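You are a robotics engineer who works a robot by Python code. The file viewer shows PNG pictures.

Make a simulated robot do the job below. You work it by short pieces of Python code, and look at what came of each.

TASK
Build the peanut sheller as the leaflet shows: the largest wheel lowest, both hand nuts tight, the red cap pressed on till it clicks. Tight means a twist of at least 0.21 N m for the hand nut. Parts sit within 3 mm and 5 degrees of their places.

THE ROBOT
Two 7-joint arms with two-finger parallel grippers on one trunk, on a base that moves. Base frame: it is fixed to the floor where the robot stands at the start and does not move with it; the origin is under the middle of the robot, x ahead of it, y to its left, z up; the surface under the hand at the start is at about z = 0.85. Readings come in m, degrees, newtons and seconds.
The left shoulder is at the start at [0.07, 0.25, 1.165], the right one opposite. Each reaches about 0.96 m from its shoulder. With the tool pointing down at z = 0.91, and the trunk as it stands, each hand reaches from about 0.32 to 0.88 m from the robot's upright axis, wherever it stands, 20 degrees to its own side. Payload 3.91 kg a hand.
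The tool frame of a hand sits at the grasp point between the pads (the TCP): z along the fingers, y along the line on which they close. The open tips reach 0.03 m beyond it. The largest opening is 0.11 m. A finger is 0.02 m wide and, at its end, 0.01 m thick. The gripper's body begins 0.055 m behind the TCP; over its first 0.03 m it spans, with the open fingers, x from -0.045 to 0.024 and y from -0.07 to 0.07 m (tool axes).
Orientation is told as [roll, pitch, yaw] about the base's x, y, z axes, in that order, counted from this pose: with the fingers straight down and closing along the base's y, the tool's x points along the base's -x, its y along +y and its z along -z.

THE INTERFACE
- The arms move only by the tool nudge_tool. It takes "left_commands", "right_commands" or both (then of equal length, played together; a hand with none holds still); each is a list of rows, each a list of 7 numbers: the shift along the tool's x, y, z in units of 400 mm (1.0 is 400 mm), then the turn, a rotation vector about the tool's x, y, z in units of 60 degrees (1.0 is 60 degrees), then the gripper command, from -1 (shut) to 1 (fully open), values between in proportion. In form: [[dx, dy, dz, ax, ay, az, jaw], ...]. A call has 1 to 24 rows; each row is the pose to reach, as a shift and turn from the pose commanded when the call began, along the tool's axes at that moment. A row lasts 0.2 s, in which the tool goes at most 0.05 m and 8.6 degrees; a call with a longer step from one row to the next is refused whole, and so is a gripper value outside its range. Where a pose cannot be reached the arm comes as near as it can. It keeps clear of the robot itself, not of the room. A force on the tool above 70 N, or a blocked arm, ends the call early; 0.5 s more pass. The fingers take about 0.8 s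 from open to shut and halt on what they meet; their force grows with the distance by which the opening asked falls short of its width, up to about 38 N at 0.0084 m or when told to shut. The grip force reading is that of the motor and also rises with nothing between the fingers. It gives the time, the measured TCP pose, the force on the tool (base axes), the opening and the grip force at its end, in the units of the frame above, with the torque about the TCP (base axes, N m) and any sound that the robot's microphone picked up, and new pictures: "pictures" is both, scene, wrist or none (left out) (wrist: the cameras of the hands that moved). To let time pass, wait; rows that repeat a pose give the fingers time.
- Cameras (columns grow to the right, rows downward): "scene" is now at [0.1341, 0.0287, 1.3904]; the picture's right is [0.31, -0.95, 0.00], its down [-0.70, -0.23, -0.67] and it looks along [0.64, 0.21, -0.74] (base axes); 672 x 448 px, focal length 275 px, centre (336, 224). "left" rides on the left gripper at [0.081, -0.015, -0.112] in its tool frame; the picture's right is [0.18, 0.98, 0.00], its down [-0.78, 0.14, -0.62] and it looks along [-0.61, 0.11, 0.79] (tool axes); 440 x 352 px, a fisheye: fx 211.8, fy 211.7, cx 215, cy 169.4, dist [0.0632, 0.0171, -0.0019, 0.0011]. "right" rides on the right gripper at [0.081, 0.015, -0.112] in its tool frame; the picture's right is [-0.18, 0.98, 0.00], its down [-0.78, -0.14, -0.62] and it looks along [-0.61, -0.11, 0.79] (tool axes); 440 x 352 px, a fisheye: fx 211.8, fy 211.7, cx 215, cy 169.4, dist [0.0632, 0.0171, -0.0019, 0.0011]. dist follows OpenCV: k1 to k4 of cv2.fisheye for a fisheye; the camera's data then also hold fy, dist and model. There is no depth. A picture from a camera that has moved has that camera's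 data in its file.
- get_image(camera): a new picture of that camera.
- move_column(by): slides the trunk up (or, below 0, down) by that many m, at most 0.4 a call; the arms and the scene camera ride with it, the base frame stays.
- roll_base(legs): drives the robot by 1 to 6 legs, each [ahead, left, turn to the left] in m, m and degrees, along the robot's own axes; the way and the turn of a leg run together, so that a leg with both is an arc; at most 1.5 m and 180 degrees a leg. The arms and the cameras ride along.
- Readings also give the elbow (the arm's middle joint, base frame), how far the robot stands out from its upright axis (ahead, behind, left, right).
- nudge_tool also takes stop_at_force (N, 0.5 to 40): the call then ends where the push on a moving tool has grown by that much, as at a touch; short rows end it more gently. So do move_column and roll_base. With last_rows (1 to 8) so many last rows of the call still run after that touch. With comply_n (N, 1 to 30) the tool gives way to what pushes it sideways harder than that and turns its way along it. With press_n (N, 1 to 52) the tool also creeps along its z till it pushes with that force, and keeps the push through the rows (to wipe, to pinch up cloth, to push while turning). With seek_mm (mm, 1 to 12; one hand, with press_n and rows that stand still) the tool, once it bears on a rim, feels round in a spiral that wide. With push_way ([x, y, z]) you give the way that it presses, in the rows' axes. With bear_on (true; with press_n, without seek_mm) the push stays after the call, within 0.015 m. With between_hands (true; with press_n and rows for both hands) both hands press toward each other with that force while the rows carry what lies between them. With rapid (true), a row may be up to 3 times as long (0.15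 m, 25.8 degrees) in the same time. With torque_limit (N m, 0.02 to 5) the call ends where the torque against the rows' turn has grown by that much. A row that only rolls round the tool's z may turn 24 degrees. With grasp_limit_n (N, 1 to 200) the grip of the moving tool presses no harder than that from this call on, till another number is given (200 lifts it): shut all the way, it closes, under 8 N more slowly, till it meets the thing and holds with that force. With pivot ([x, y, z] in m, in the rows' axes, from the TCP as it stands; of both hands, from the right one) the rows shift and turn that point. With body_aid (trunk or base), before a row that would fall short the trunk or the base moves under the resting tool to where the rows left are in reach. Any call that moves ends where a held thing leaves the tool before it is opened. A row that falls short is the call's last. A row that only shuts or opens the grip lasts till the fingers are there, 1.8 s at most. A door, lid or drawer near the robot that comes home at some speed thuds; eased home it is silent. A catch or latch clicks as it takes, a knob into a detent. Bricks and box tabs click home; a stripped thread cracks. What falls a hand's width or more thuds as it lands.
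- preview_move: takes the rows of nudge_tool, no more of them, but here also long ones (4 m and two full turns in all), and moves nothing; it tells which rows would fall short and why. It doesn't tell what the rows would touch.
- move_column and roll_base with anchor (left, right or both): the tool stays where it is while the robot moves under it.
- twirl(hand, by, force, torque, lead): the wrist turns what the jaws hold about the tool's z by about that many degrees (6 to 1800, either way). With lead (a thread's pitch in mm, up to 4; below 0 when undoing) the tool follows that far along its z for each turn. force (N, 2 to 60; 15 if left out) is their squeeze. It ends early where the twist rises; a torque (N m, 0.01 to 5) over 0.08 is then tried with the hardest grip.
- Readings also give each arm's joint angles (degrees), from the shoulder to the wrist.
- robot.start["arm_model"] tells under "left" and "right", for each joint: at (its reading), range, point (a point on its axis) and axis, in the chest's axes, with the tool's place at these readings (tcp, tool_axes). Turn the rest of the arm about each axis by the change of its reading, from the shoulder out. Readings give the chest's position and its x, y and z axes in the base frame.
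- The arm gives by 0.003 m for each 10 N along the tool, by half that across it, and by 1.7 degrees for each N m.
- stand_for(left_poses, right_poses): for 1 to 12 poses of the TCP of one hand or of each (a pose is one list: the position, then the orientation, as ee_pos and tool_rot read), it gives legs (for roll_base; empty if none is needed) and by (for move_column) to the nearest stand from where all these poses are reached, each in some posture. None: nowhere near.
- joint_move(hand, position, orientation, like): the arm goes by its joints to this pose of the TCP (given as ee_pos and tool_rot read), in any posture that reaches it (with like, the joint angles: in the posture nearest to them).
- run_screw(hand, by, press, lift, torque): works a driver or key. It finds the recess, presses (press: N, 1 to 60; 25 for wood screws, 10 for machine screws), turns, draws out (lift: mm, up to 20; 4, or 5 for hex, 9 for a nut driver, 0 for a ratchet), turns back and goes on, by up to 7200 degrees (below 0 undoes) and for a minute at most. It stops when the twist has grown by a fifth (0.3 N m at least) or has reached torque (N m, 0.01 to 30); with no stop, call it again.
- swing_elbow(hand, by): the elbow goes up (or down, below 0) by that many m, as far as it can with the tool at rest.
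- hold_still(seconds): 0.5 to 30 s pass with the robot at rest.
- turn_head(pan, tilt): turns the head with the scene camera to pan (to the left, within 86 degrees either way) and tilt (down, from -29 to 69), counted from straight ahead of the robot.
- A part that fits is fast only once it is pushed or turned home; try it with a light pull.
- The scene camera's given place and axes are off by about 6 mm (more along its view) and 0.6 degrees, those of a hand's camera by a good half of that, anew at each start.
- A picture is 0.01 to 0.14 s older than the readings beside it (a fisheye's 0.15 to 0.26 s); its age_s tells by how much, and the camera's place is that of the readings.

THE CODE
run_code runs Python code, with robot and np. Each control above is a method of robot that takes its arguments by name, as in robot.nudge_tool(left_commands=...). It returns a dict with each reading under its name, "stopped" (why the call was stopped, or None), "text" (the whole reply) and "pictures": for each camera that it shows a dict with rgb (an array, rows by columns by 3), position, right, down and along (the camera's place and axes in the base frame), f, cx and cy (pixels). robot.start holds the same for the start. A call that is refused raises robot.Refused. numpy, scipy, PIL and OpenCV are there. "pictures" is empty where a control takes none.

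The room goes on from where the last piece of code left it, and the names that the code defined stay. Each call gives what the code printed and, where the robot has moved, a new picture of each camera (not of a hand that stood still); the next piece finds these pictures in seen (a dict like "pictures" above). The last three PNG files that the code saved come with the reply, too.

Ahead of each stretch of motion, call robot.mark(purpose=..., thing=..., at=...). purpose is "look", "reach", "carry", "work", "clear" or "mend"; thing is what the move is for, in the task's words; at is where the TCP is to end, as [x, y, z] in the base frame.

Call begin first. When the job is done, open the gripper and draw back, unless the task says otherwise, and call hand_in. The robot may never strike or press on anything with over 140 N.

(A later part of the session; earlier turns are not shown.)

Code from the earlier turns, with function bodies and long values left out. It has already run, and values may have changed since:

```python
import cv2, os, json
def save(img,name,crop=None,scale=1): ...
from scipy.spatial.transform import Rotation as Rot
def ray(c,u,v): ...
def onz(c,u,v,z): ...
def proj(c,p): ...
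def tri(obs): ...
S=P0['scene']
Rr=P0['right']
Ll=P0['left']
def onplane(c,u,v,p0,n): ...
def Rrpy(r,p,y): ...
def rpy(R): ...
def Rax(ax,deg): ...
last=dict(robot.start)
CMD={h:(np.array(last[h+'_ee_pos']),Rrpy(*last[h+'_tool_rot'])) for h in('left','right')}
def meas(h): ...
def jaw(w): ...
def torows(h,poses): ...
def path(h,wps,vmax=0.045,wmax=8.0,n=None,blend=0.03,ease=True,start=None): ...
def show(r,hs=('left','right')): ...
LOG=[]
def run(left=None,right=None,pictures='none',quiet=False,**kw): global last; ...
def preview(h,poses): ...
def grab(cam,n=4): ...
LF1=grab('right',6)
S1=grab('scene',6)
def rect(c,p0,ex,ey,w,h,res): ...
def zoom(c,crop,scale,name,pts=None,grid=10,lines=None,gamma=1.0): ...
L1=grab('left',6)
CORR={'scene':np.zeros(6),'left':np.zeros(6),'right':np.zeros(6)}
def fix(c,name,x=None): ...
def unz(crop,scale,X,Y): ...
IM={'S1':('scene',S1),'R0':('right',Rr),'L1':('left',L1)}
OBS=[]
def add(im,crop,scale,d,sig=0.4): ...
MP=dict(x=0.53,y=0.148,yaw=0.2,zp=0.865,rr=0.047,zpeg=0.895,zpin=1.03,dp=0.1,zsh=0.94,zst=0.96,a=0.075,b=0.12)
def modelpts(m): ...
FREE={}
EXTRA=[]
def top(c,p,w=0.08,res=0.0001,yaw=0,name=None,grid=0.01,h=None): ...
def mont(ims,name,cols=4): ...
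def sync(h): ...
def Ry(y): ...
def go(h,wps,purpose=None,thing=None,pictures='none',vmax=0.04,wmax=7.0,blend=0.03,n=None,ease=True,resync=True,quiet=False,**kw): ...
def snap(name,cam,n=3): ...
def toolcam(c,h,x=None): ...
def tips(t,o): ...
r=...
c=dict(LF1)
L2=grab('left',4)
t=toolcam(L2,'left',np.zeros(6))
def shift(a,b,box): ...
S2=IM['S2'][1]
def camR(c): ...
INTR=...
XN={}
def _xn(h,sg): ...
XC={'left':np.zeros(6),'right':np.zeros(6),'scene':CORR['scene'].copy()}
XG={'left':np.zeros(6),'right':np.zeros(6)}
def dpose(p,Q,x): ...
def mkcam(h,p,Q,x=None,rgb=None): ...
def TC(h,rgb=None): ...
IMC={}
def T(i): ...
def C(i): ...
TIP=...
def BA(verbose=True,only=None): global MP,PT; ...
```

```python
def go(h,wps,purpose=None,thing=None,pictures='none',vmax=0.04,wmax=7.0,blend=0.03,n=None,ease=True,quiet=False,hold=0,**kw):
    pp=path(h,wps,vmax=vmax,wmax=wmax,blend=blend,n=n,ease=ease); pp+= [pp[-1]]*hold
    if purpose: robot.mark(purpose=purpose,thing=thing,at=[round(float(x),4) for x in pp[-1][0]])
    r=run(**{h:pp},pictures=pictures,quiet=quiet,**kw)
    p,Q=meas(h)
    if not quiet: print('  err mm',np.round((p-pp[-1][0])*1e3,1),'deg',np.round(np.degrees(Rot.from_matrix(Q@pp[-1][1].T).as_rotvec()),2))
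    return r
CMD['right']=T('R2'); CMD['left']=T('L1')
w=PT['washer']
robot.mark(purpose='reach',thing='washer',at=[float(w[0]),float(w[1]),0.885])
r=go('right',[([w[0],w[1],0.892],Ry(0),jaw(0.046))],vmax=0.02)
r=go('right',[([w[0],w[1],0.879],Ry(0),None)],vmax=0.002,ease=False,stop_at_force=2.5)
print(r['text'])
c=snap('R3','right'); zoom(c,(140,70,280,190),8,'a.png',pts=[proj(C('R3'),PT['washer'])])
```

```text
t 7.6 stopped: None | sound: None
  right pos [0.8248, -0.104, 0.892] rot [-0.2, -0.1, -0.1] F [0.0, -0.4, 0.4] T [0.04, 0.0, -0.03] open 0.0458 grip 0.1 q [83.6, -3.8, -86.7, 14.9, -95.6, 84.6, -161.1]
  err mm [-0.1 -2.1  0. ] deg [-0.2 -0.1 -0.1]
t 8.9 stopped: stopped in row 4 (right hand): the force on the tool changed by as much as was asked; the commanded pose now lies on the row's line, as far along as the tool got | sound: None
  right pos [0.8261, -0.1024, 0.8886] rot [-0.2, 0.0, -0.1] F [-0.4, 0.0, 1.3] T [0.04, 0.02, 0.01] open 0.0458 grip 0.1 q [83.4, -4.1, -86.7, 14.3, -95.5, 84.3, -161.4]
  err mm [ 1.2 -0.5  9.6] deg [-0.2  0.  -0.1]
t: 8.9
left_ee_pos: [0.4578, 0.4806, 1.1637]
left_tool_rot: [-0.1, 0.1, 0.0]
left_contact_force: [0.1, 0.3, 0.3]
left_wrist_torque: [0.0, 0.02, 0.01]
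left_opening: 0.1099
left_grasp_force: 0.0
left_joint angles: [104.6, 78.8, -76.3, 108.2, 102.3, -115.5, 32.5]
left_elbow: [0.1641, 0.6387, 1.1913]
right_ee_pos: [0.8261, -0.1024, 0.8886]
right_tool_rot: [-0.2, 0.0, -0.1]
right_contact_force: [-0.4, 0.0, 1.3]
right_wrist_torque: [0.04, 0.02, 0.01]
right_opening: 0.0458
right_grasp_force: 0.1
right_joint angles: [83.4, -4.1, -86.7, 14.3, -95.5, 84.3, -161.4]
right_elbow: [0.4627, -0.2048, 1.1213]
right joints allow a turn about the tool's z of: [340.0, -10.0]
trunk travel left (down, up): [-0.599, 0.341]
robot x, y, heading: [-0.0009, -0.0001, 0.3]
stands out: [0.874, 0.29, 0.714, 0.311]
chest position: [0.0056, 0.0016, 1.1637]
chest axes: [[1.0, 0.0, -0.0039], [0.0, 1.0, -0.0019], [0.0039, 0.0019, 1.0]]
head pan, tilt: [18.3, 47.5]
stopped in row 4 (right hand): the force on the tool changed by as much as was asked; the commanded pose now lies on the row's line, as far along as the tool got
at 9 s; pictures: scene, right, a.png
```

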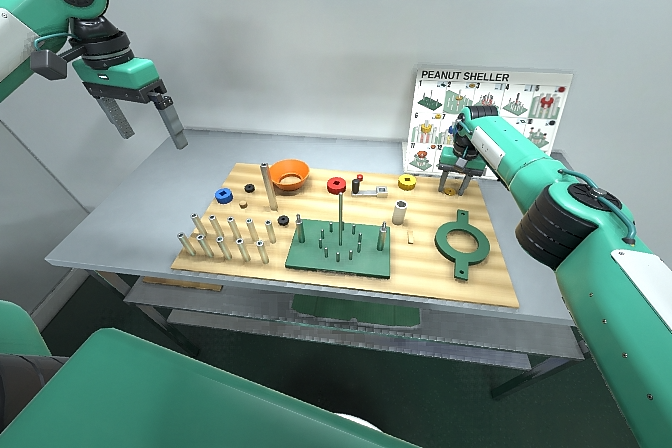

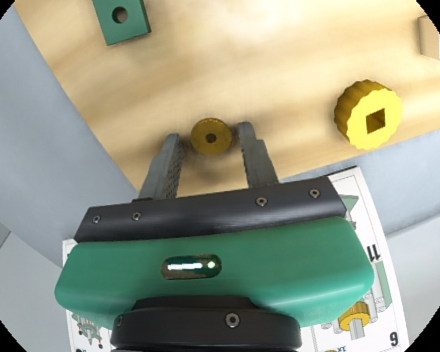

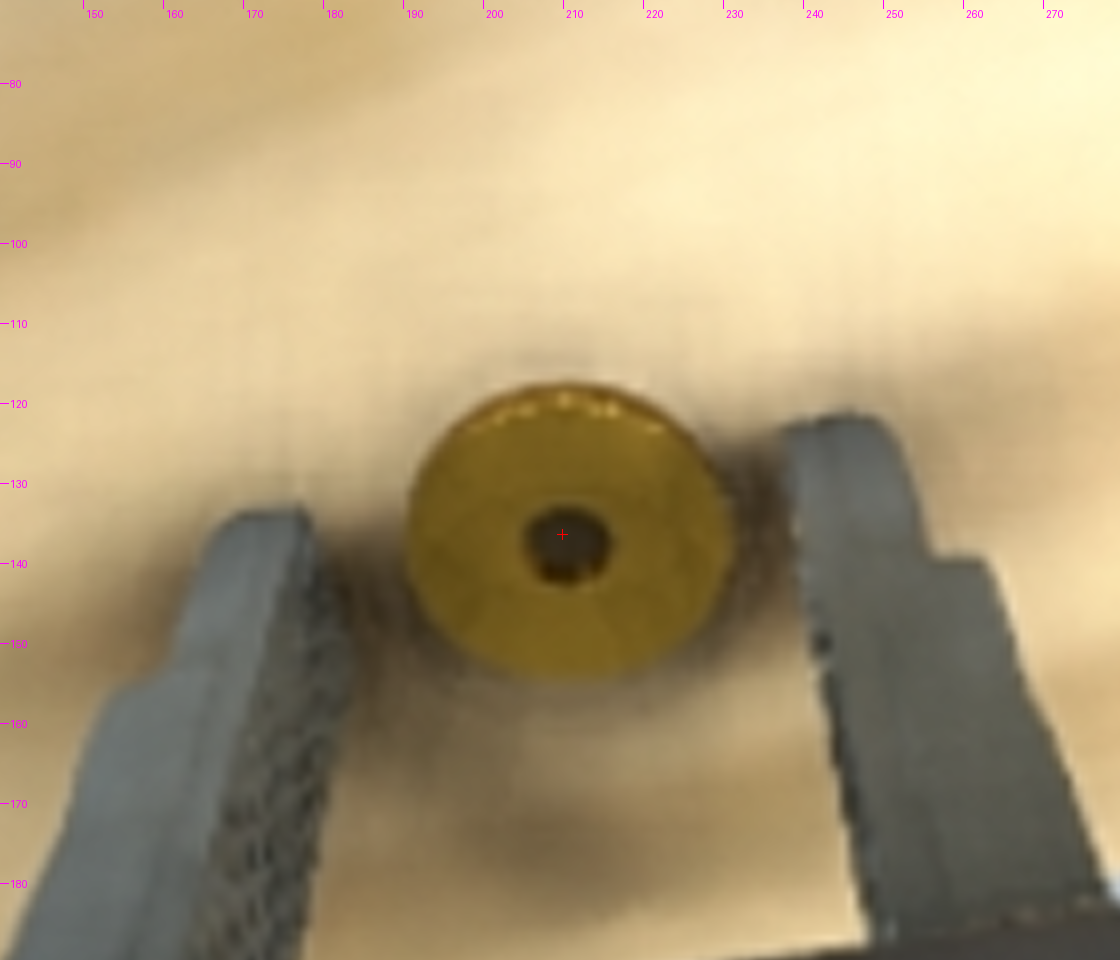

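```python
add('R3',(140,70),8,dict(washer=(569,543)),0.3)
p,Q=CMD['right']; CMD['right']=(np.array([w[0],w[1],p[2]]),Ry(0)); p,Q=CMD['right']
robot.mark(purpose='reach',thing='washer',at=[float(x) for x in p])
r=run(right=[(p+[0,0,0.0003],Q,-1.0)],grasp_limit_n=18)
c=snap('R4','right'); zoom(c,(140,70,280,190),8,'a.png')
```

```text
t 10.5 stopped: None | sound: None
  right pos [0.8265, -0.102, 0.8888] rot [-0.4, 0.0, 0.0] F [0.5, 0.2, -0.2] T [0.02, 0.0, -0.02] open 0.0303 grip 17.5 q [83.5, -5.6, -86.7, 11.2, -95.5, 84.3, -163.1]
at 11 s; pictures: scene, right, a.png
```

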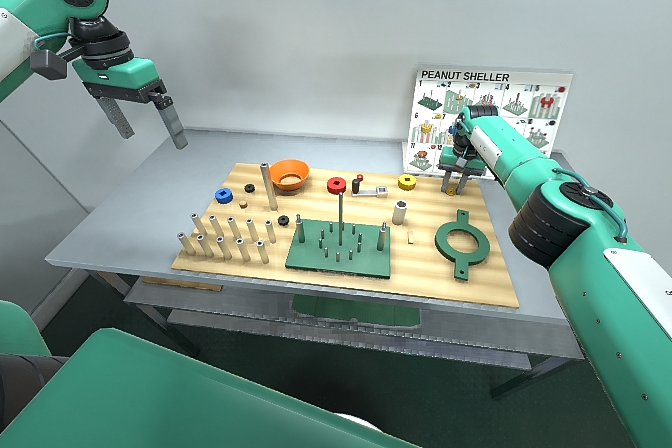

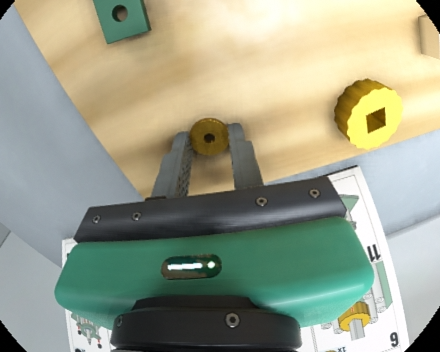

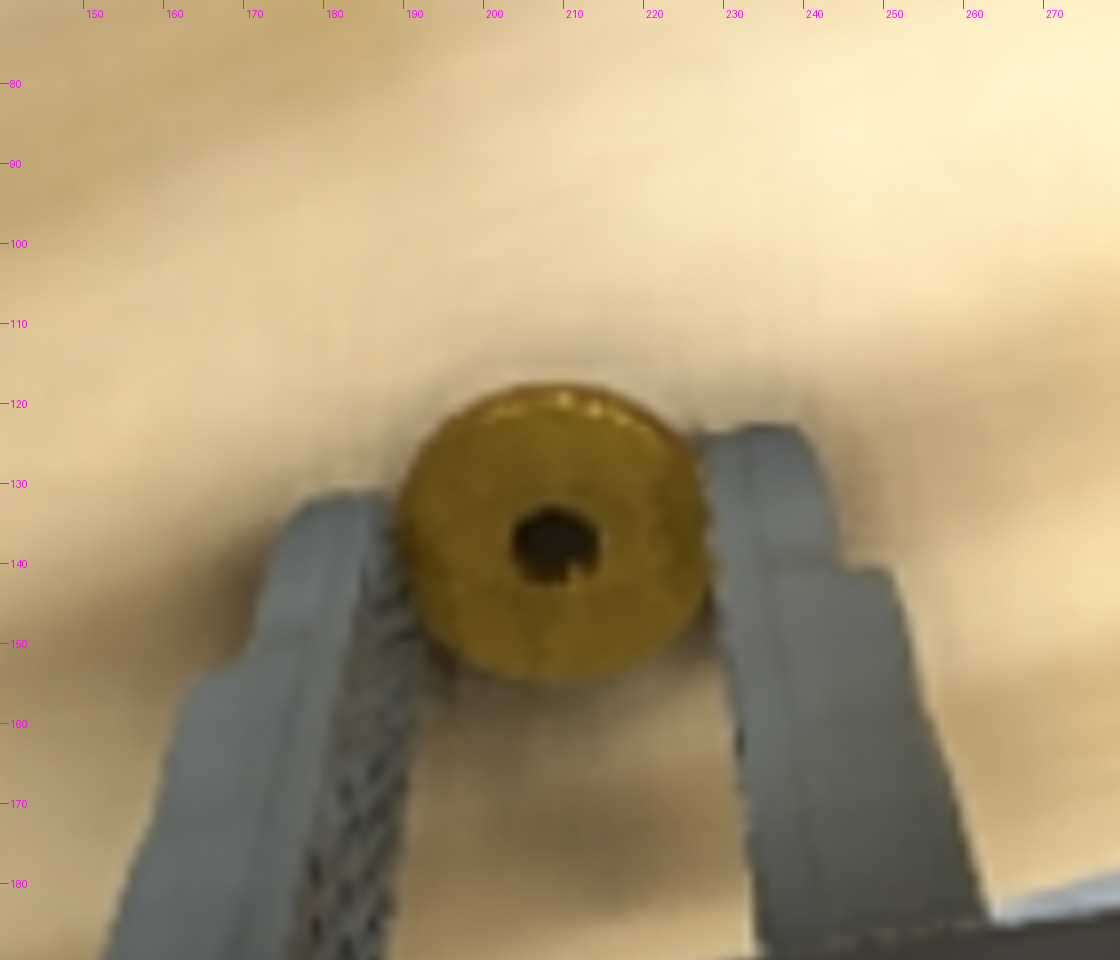

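```python
EXTRA.append(lambda co,m,pts:(pts['washer'][2]-0.0033-0.858)/0.0008)
EXTRA.append(lambda co,m,pts:(pts['bFL'][2]-0.858)/0.002)
BA(only=2)
wt=onz(TC('right'),*unz((140,70),8,556,544),0.027); print('washer in tool',wt)
p=CMD['right'][0]; pin=PT['pin']
tgt=pin+[0,0,0.016]-Ry(0)@(wt+[0,0,0.003])
r=go('right',[(p+[0,0,0.04],None,None),([0.62,0.068,1.10],None,None),(tgt+[0,0,0.008],Ry(0),None),(tgt,None,None)],'carry','washer',blend=0.025)
c=snap('R5','right',4); s=snap('S5','scene')
mp=modelpts(MP); zoom(c,(110,20,310,170),8,'a.png',pts=[proj(C('R5'),v) for v in mp.values()])
```

```text
scene [ 3.6 -4.1 -8.8] [-0.03 -0.01  0.32] sd [1.9 2.2 1.7]
left [ 2.5 -3.4 -0.2] [ 0.05 -0.1   0.05] sd [0.7 0.6 1. ]
right [ 1.1  2.9 -2.6] [-0.32 -0.59 -0.18] sd [0.6 0.4 1. ]
x 0.5268(0.8) y 0.1441(0.6) yaw 0.1862(2.1) zp 0.8724(1.5) rr 0.0479(0.2) zpeg 0.9033(1.4) zpin 1.0365(1.3) dp 0.0947(0.4) zsh 0.9428(1.4) zst 0.9648(1.3) a 0.0732(0.3) b 0.1186(0.4) fw 0.0093(0.2) fo 0.0001(0.3) fz 0.0301(0.5)
tips [[0.2, 0.4], [-0.4, 0.1], [-0.2, -0.4], [-0.1, 0.4], [0.1, -0.2], [0.6, -0.2], [-0.1, -0.5], [0.2, -0.1], [-0.3, 0.4]]
R2 rms 0.02 dev [-0.6  0.5 -0.2] [0.01 0.02 0.02] {}
R3 rms 0.06 dev [-0.4 -0.4  0. ] [ 0.01 -0.04 -0.05] {}
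washer in tool [0.0022 0.0002 0.027 ]
t 13.8 stopped: None | sound: None
  right pos [0.5279, 0.1455, 1.0818] rot [-0.4, 0.0, 0.0] F [0.7, 0.0, -0.7] T [0.0, -0.02, 0.0] open 0.0303 grip 17.7 q [96.0, -1.8, -80.6, 81.5, -85.6, 100.2, -95.8]
  err mm [-1.1  1.6 -0.7] deg [-0.4  0.   0. ]
at 14 s; pictures: scene, right, a.png
```

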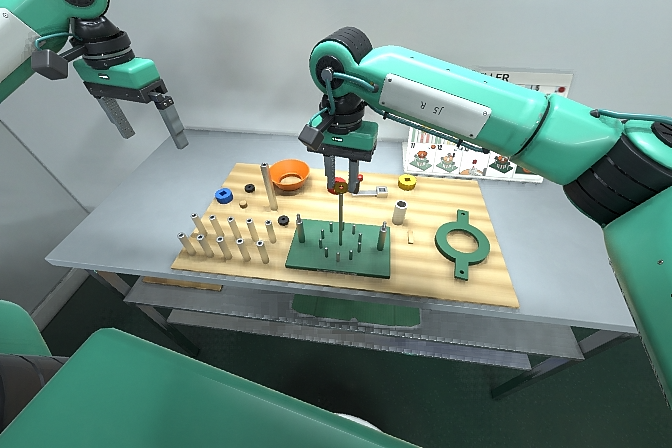

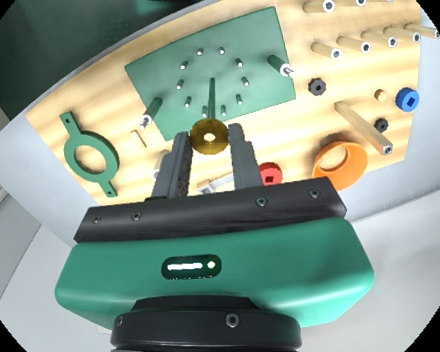

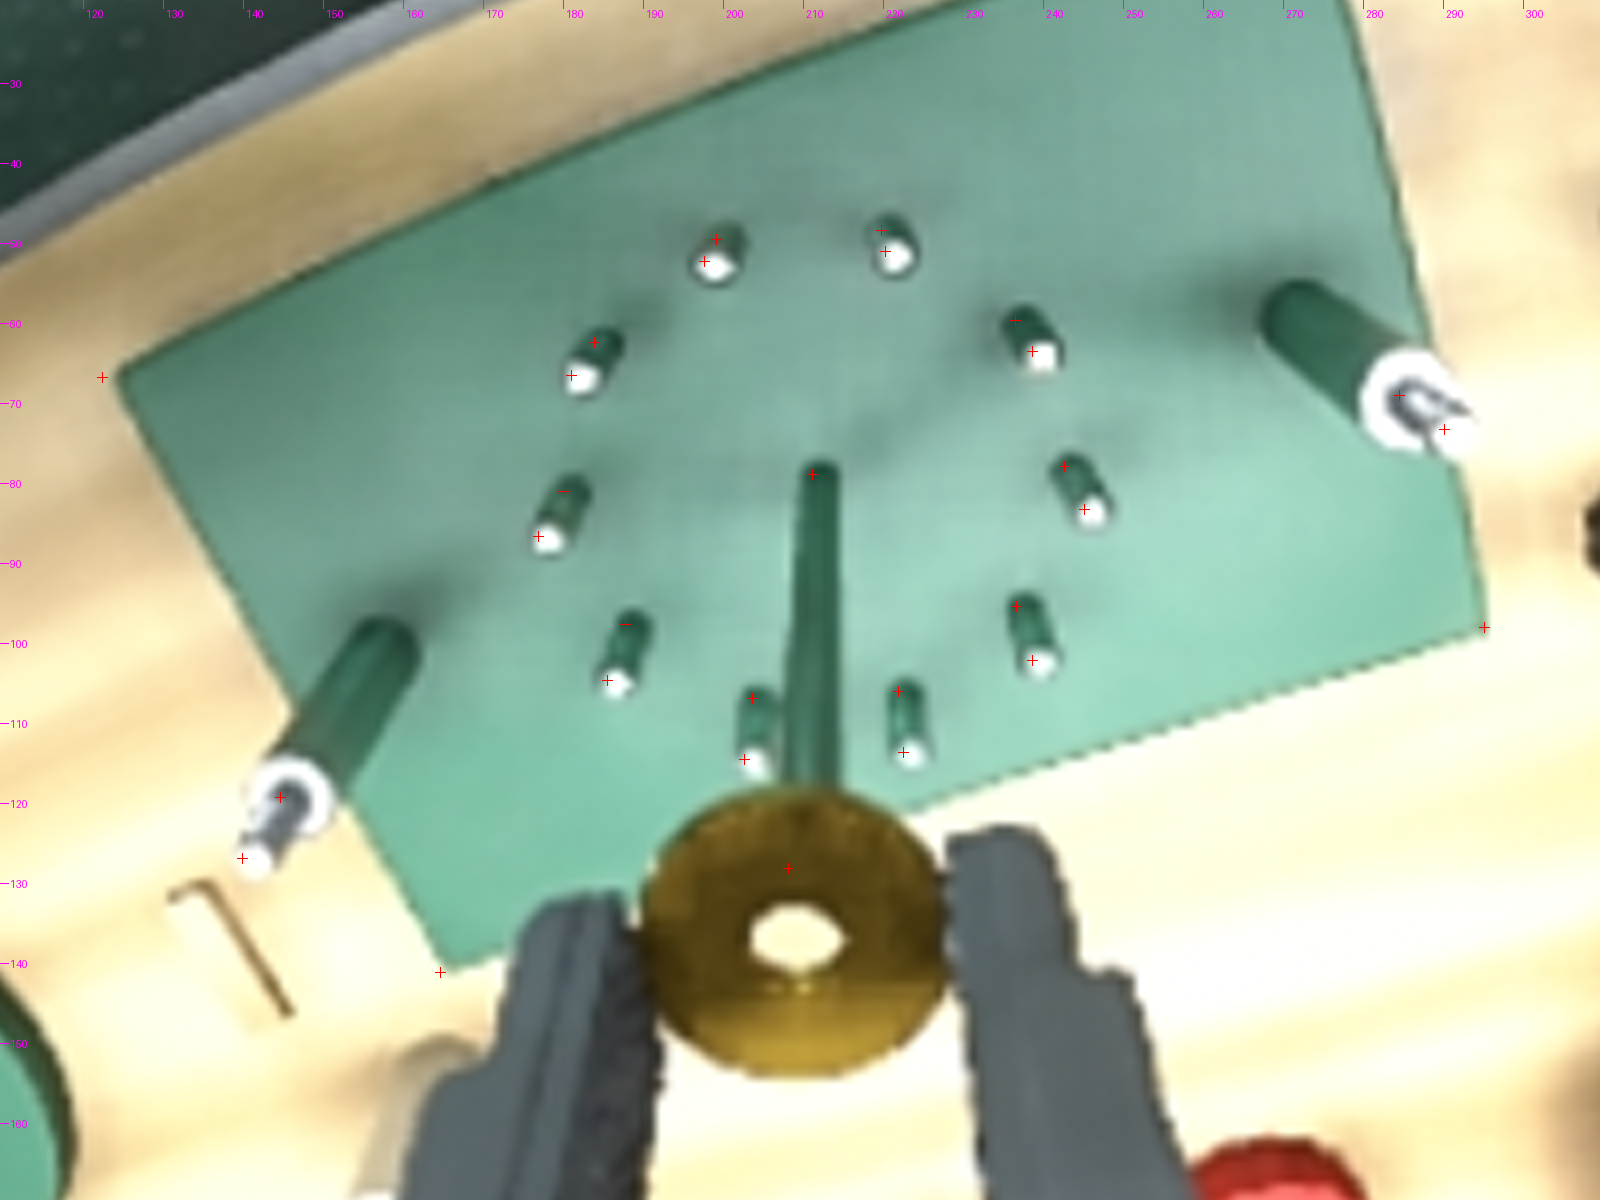

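```python
from scipy import ndimage as ndi
def patch(c,p,w,res=0.0002,ex=(1,0,0),ey=(0,1,0),ch=None):
    n=int(round(w/res))|1; xs=(np.arange(n)-n//2)*res
    X,Y=np.meshgrid(xs,xs); Pp=np.asarray(p)+X[...,None]*np.array(ex)+Y[...,None]*np.array(ey)
    uv=proj(c,Pp).astype(np.float32); im=c['rgb'].astype(np.float32)
    a=cv2.remap(im,uv[...,0],uv[...,1],cv2.INTER_CUBIC,borderMode=cv2.BORDER_REPLICATE)
    return (a if ch=='rgb' else a[...,2] if ch=='b' else a.mean(2)),xs
def findring(c,p,rin=0.0043,rout=0.0075,search=0.004,res=0.0002,sign=1,ch='b'):
    a,xs=patch(c,p,2*(rout+search),res,ch=ch); n=int(round(2*rout/res))|1; t=(np.arange(n)-n//2)*res; X,Y=np.meshgrid(t,t); Rr_=np.hypot(X,Y)
    inn=(Rr_<rin).astype(np.float32); ann=((Rr_>=rin)&(Rr_<rout)).astype(np.float32)
    K=sign*(ann/ann.sum()-inn/inn.sum()); sc=cv2.matchTemplate(a,K.astype(np.float32),cv2.TM_CCORR)
    sc=ndi.gaussian_filter(sc,1.5); j,i=np.unravel_index(sc.argmax(),sc.shape); m=sc.shape[0]//2
    if min(i,j)==0 or max(i,j)==sc.shape[0]-1: return None,0
    q=lambda a,b,c_:0.5*(a-c_)/(a-2*b+c_)
    d=np.array([i+q(*sc[j,i-1:i+2])-m,j+q(*sc[j-1:j+2,i])-m,0])*res
    return p+d,float(sc.max())
RODS=['rN%d'%i for i in range(5)]+['rF%d'%i for i in range(5)]
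def inside(uv,m=6): return m<uv[0]<439-m and m<uv[1]<351-m and np.hypot(uv[0]-215,uv[1]-169)<255
def auto(im,keys,kind='rod',sig=0.3,minsc=40,search=0.004):
    c=C(im); out={}
    for k in keys:
        if not inside(proj(c,PT[k])): continue
        q,sc=findring(c,PT[k],search=search) if kind=='rod' else findring(c,PT[k],0.0026,0.0045,search,sign=-1)
        if q is not None and sc>minsc:
            OBS.append((im,k,*proj(c,q),sig)); out[k]=(np.round((q-PT[k])[:2]*1e3,1).tolist(),int(sc))
    print(im,out)
add('R5',(110,20),8,dict(p5=(715,265),p4=(895,255),p3=(1042,356),p2=(1092,512),p1=(1040,663),p0=(912,754),p9=(755,762),p8=(615,683),p7=(547,539),p6=(581,378),shL=(1409,399),stL=(1453,433),shR=(290,800),stR=(253,861),cNR=(114,375),cFR=(448,973),cFL=(1488,631),pinb=(820,477)),0.3)
auto('R5',RODS)
BA(only=2)
c=C('R5')
zoom(c,(250,0,440,200),7,'a.png',pts=[proj(c,v) for v in PT.values()])
zoom(c,(20,90,190,220),8,'b.png',pts=[proj(c,v) for v in PT.values()])
zoom(C('S5'),(315,160,370,215),16,'c.png',pts=[proj(C('S5'),PT['pin']),proj(C('S5'),T('R5')[0]+T('R5')[1]@wt)])
print(T('R5')[0],rpy(T('R5')[1]),CMD['right'][0])
```

```text
R5 {'rF0': ([0.9, 1.1], 87), 'rF1': ([0.8, 1.0], 131), 'rF2': ([0.9, 0.3], 102), 'rF3': ([1.3, -0.2], 103)}
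scene [ 2.9 -3.9 -8.4] [-0.01  0.03  0.33] sd [1.8 2.1 1.6]
left [ 2.5 -3.5 -0.1] [ 0.01 -0.11  0.05] sd [0.7 0.6 1. ]
right [ 1.1  3.  -2.7] [-0.32 -0.58 -0.16] sd [0.6 0.4 1. ]
x 0.5270(0.8) y 0.1446(0.5) yaw 0.1860(1.8) zp 0.8718(1.4) rr 0.0479(0.2) zpeg 0.9030(1.3) zpin 1.0363(1.3) dp 0.0947(0.3) zsh 0.9427(1.3) zst 0.9646(1.3) a 0.0733(0.3) b 0.1184(0.4) fw 0.0093(0.2) fo 0.0001(0.3) fz 0.0300(0.5)
tips [[0.2, 0.4], [-0.4, 0.1], [-0.2, -0.4], [-0.1, 0.4], [0.1, -0.2], [0.6, -0.2], [-0.1, -0.5], [0.2, -0.2], [-0.2, 0.4]]
R3 rms 0.06 dev [-0.4 -0.2 -0. ] [-0.   -0.05 -0.06] {}
R5 rms 0.15 dev [-0.4 -1.   0.4] [0.03 0.06 0.04] {}
[0.5275 0.1445 1.0822] [-0.3741  0.0633  0.0418] [0.529  0.1439 1.0825]
at 14 s; pictures: a.png, b.png, c.png
```

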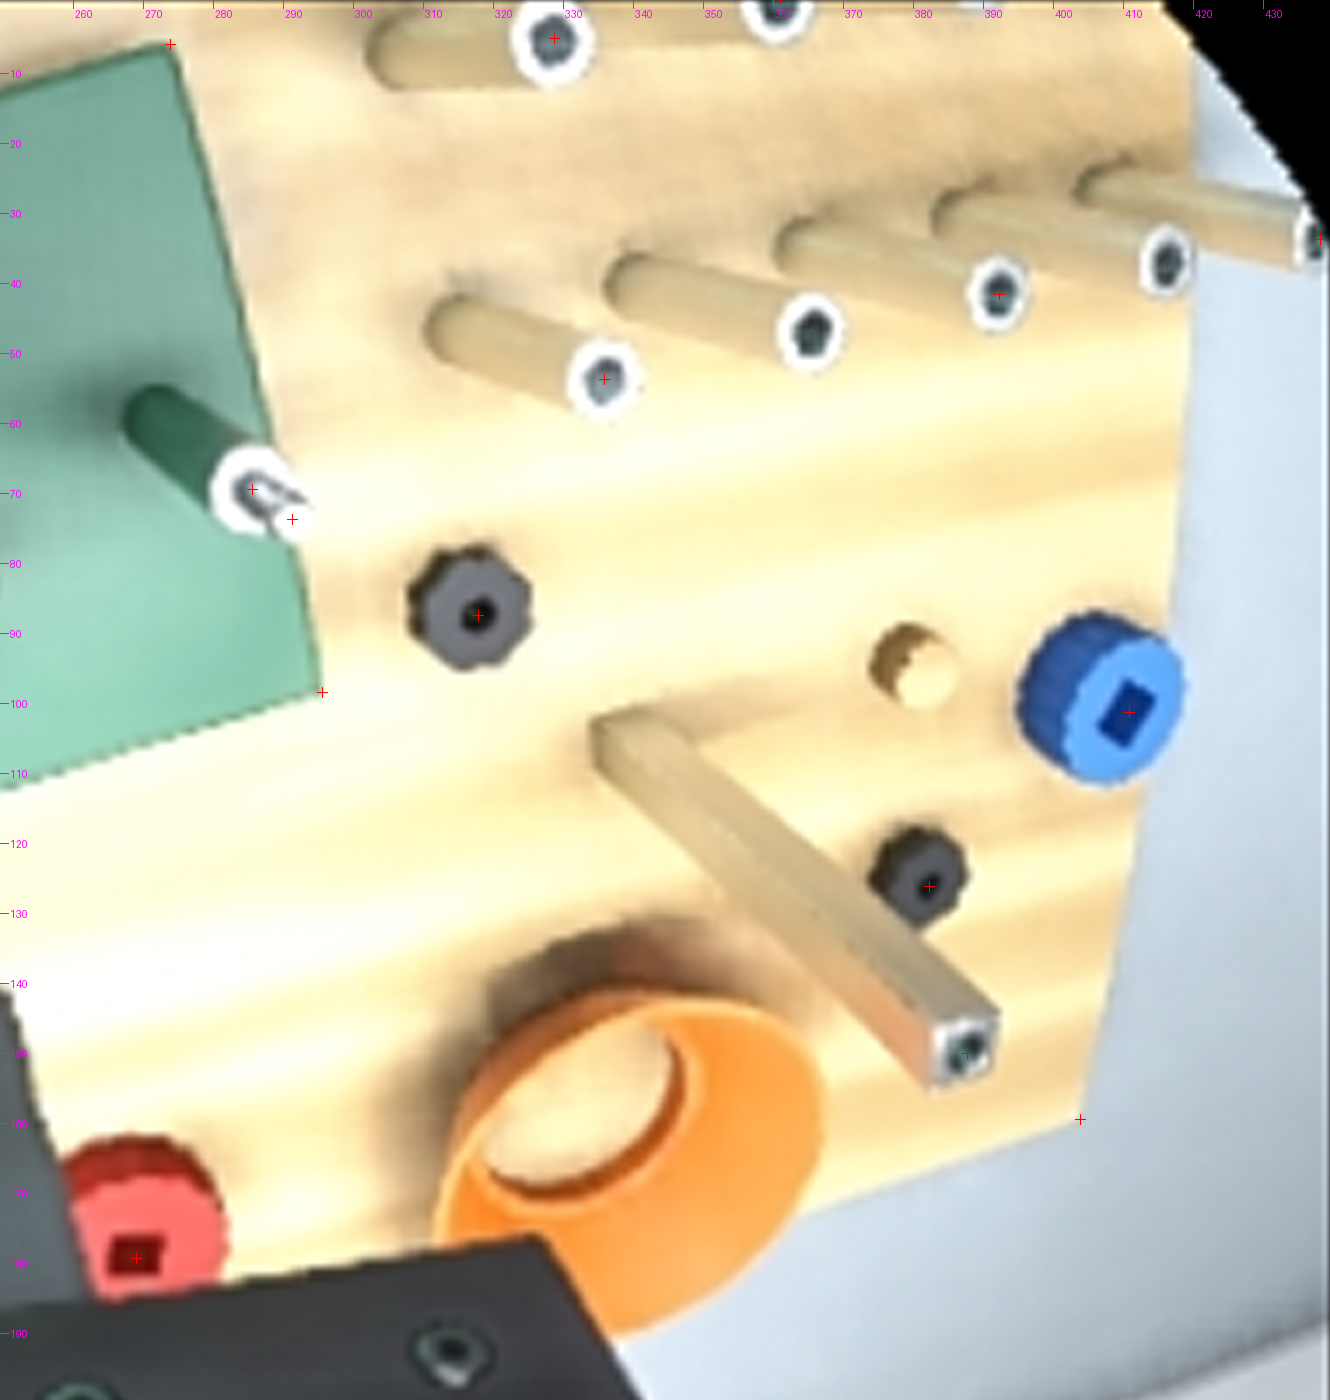

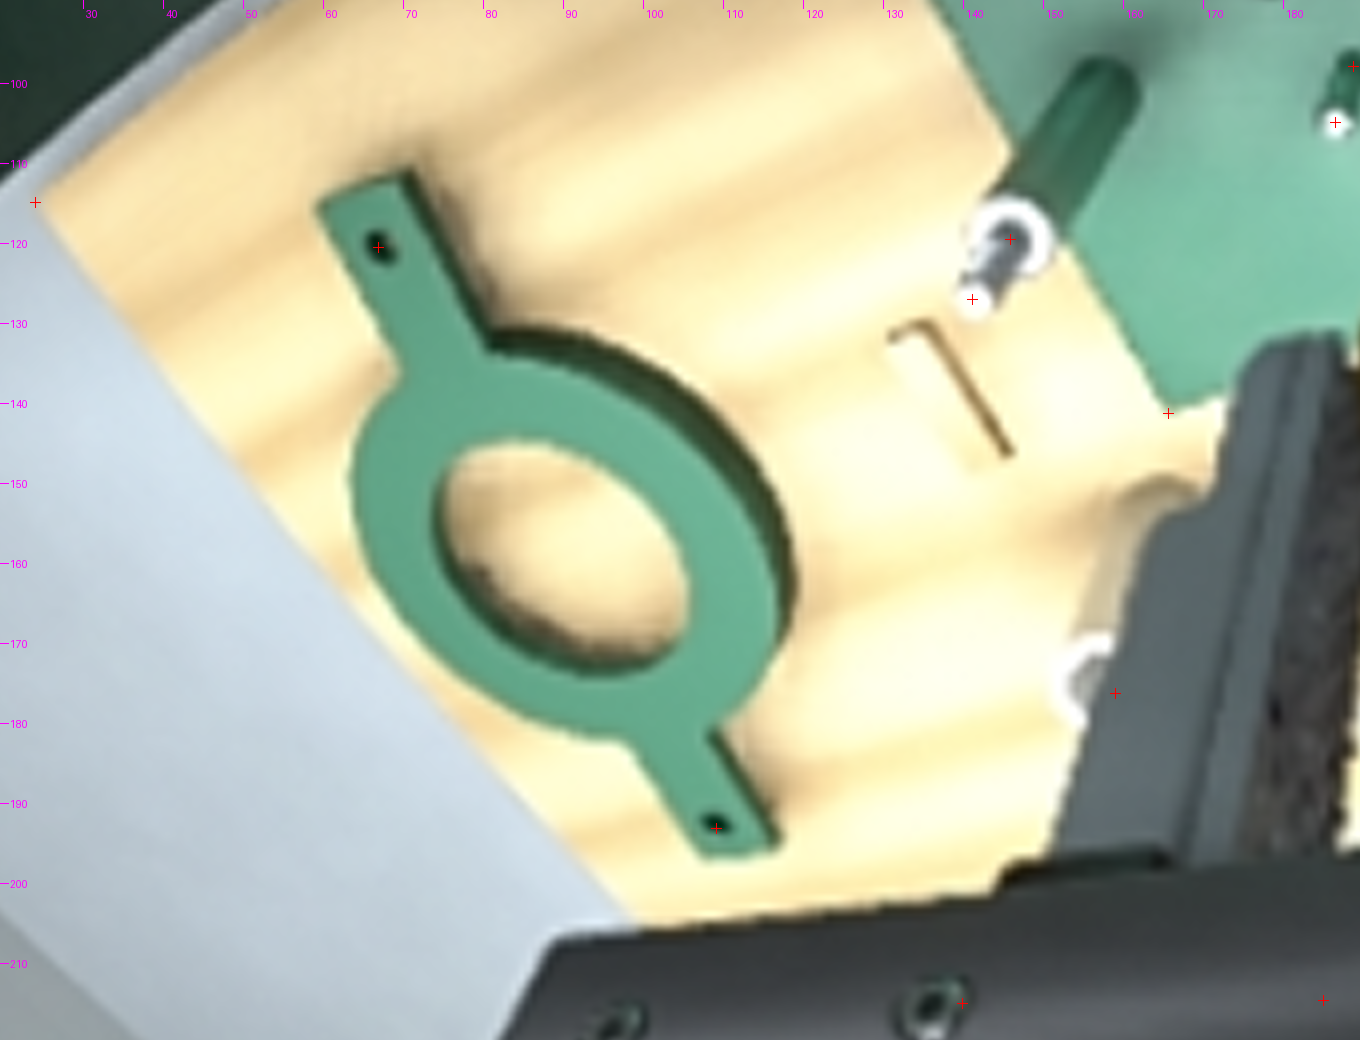

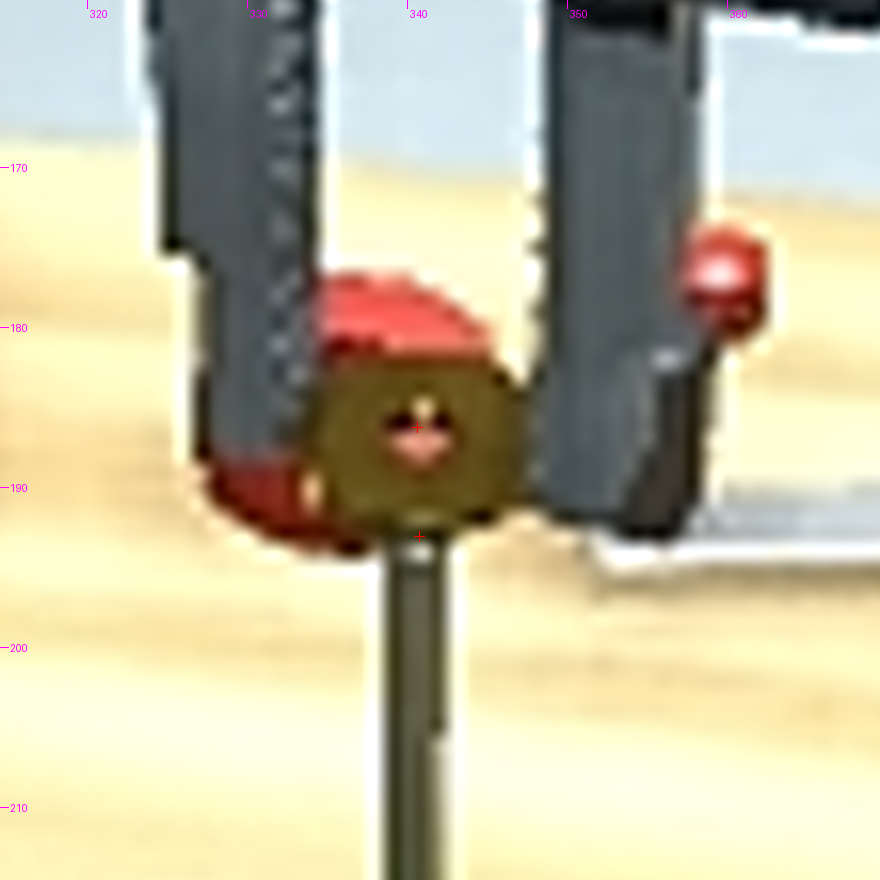

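```python
add('R5',(250,0),7,dict(nutA=(479,615),nutB=(929,886),blue=(1128,713),shaft=(965,1052),red=(136,1255),cNL=(170,43),bFL=(1081,1119)),0.35)
add('R5',(20,90),8,dict(ringN=(379,247),ringF=(715,824)),0.35)
BA(only=1)
CMD['right']=T('R5'); pin=PT['pin']
t0=pin-Ry(0)@(wt+[0,0,0.003]); print(t0,CMD['right'][0])
r=go('right',[(t0+[0,0,0.008],Ry(0),None),([t0[0],t0[1],pin[2]-0.049],None,None)],'carry','washer',vmax=0.005,blend=0.001,ease=False,stop_at_force=2.5)
c=snap('R6','right'); zoom(c,(110,20,310,200),6,'a.png',pts=[proj(C('R6'),v) for v in modelpts(MP).values()])
```

```text
scene [ 3.1 -4.2 -8.5] [-0.04  0.01  0.33] sd [1.8 2.1 1.6]
left [ 2.5 -3.5 -0.2] [ 0.01 -0.09  0.04] sd [0.7 0.5 1. ]
right [ 1.2  2.9 -2.7] [-0.32 -0.59 -0.17] sd [0.6 0.4 1. ]
x 0.5271(0.8) y 0.1446(0.5) yaw 0.1864(1.7) zp 0.8717(1.4) rr 0.0479(0.2) zpeg 0.9029(1.3) zpin 1.0362(1.2) dp 0.0948(0.3) zsh 0.9426(1.3) zst 0.9645(1.2) a 0.0734(0.3) b 0.1185(0.4) fw 0.0093(0.2) fo 0.0001(0.3) fz 0.0300(0.5)
tips [[0.2, 0.4], [-0.4, 0.1], [-0.2, -0.4], [-0.1, 0.4], [0.1, -0.2], [0.6, -0.2], [-0.1, -0.5], [0.1, -0.1], [-0.3, 0.4]]
R5 rms 0.14 dev [-0.4 -1.   0.4] [0.03 0.05 0.04] {}
[0.5293 0.1444 1.0662] [0.5275 0.1445 1.0822]
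t 15.2 stopped: stopped in row 5 (right hand): the force on the tool changed by as much as was asked; the commanded pose now lies on the row's line, as far along as the tool got | sound: None
  right pos [0.5275, 0.1447, 1.0684] rot [0.2, -0.1, 0.2] F [-1.7, -0.2, -1.3] T [-0.02, 0.04, 0.0] open 0.0303 grip 18.2 q [94.8, -1.5, -81.3, 82.2, -86.6, 98.8, -95.8]
  err mm [-1.8  0.3 81.2] deg [ 0.2 -0.1  0.2]
at 15 s; pictures: scene, right, a.png
```

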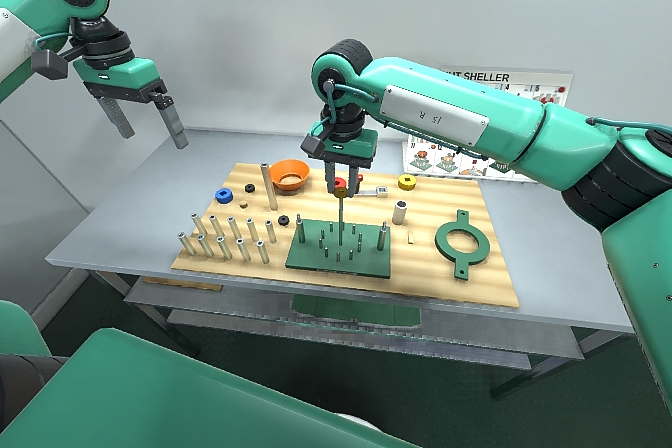

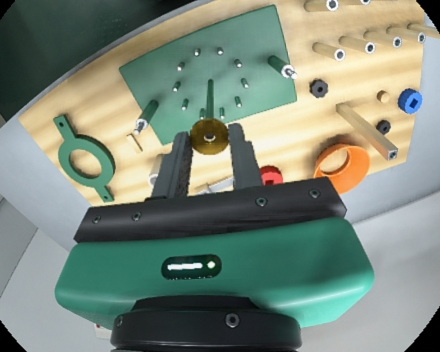

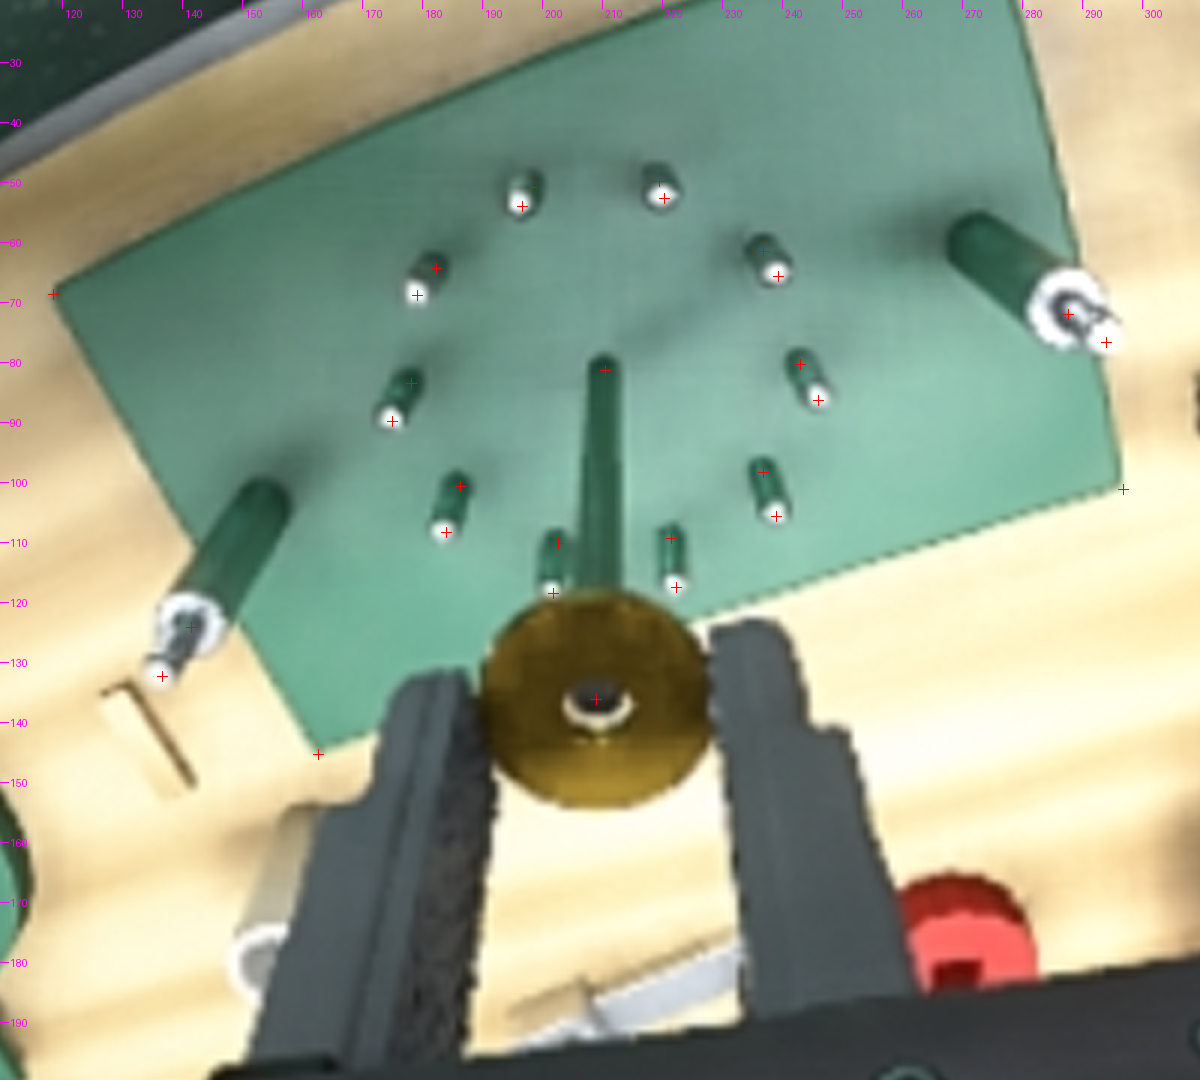

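```python
PEGS=['p%d'%k for k in range(10)]
auto('R6',PEGS[1:9],'peg',minsc=30,search=0.003); auto('R6',RODS[5:])
add('R6',(110,20),6,dict(shL=(1068,308),stL=(1107,337),shR=(189,625),stR=(161,675),cNR=(52,290),cFL=(1122,485),cFR=(316,752)),0.35)
BA(only=1)
p,Q=T('R6'); print(p,rpy(Q),'hole',p+Q@wt,'pin',PT['pin'])
zoom(C('R6'),(195,122,223,150),30,'a.png',grid=2,lines=[[proj(C('R6'),PT['pin']+0.003*np.array([np.cos(a),np.sin(a),0])) for a in np.linspace(0,6.3,30)]]+[[proj(TC('right'),wt+[0.0046*np.cos(a),0.0046*np.sin(a),dz]) for a in np.linspace(0,6.3,30)] for dz in(0,0.003)])
```

```text
R6 {'p1': ([-1.3, -0.4], 67), 'p2': ([-1.0, -0.0], 66), 'p3': ([-1.1, -0.5], 82), 'p4': ([-1.0, -0.4], 90), 'p5': ([-1.3, -0.5], 95), 'p6': ([-0.7, -0.3], 88), 'p7': ([-0.8, -0.2], 88), 'p8': ([-0.7, -0.8], 70)}
R6 {'rF0': ([-1.3, -0.0], 105), 'rF1': ([-1.5, -0.2], 130), 'rF2': ([-1.5, -0.4], 105), 'rF3': ([-1.7, -0.2], 91)}
scene [ 3.1 -4.  -8.7] [-0.03  0.01  0.33] sd [1.7 2.  1.6]
left [ 2.5 -3.5 -0.2] [-0.   -0.09  0.03] sd [0.7 0.5 1. ]
right [ 1.2  2.9 -2.6] [-0.34 -0.62 -0.16] sd [0.6 0.4 0.9]
x 0.5269(0.7) y 0.1446(0.5) yaw 0.1864(1.6) zp 0.8715(1.3) rr 0.0479(0.2) zpeg 0.9029(1.3) zpin 1.0361(1.2) dp 0.0948(0.3) zsh 0.9425(1.3) zst 0.9645(1.2) a 0.0735(0.3) b 0.1184(0.4) fw 0.0093(0.2) fo 0.0001(0.3) fz 0.0300(0.5)
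tips [[0.2, 0.3], [-0.4, 0.1], [-0.2, -0.4], [-0.1, 0.4], [0.1, -0.2], [0.6, -0.2], [-0.1, -0.5], [0.1, -0.1], [-0.3, 0.4]]
R6 rms 0.21 dev [ 0.8  0.2 -0.2] [-0.   -0.01 -0.08] {}
[0.5283 0.1449 1.0682] [ 0.1993 -0.1051  0.1168] hole [0.5261 0.1452 1.0412] pin [0.5269 0.1446 1.0361]
at 15 s; pictures: a.png
```

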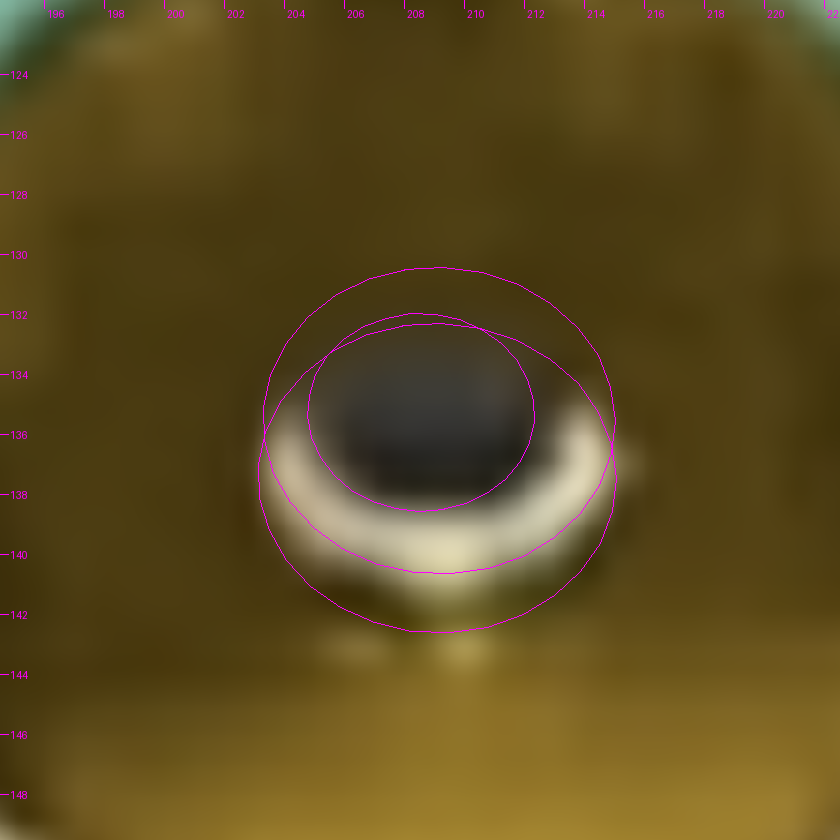

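```python
CMD['right']=T('R6'); p,Q=CMD['right']
t0=p+[0.0005,-0.0001,0]
r=go('right',[(t0+[0,0,-0.002],None,None),([t0[0],t0[1],pin[2]-0.049],None,None)],'carry','washer',vmax=0.005,blend=0.001,ease=False,stop_at_force=4)
c=snap('R7','right'); zoom(c,(110,20,310,200),6,'a.png',pts=[proj(C('R7'),v) for v in modelpts(MP).values()])
```

```text
t 18.8 stopped: stopped in row 15 (right hand): the force on the tool changed by as much as was asked; the commanded pose now lies on the row's line, as far along as the tool got | sound: None
  right pos [0.5278, 0.1446, 1.0049] rot [0.3, -0.1, 0.1] F [-1.7, 0.8, -0.5] T [0.07, 0.03, 0.0] open 0.0303 grip 17.9 q [90.1, -0.7, -85.3, 84.0, -90.7, 94.3, -95.4]
  err mm [-1.  -0.2 17.7] deg [ 0.1   0.01 -0.02]
at 19 s; pictures: scene, right, a.png
```

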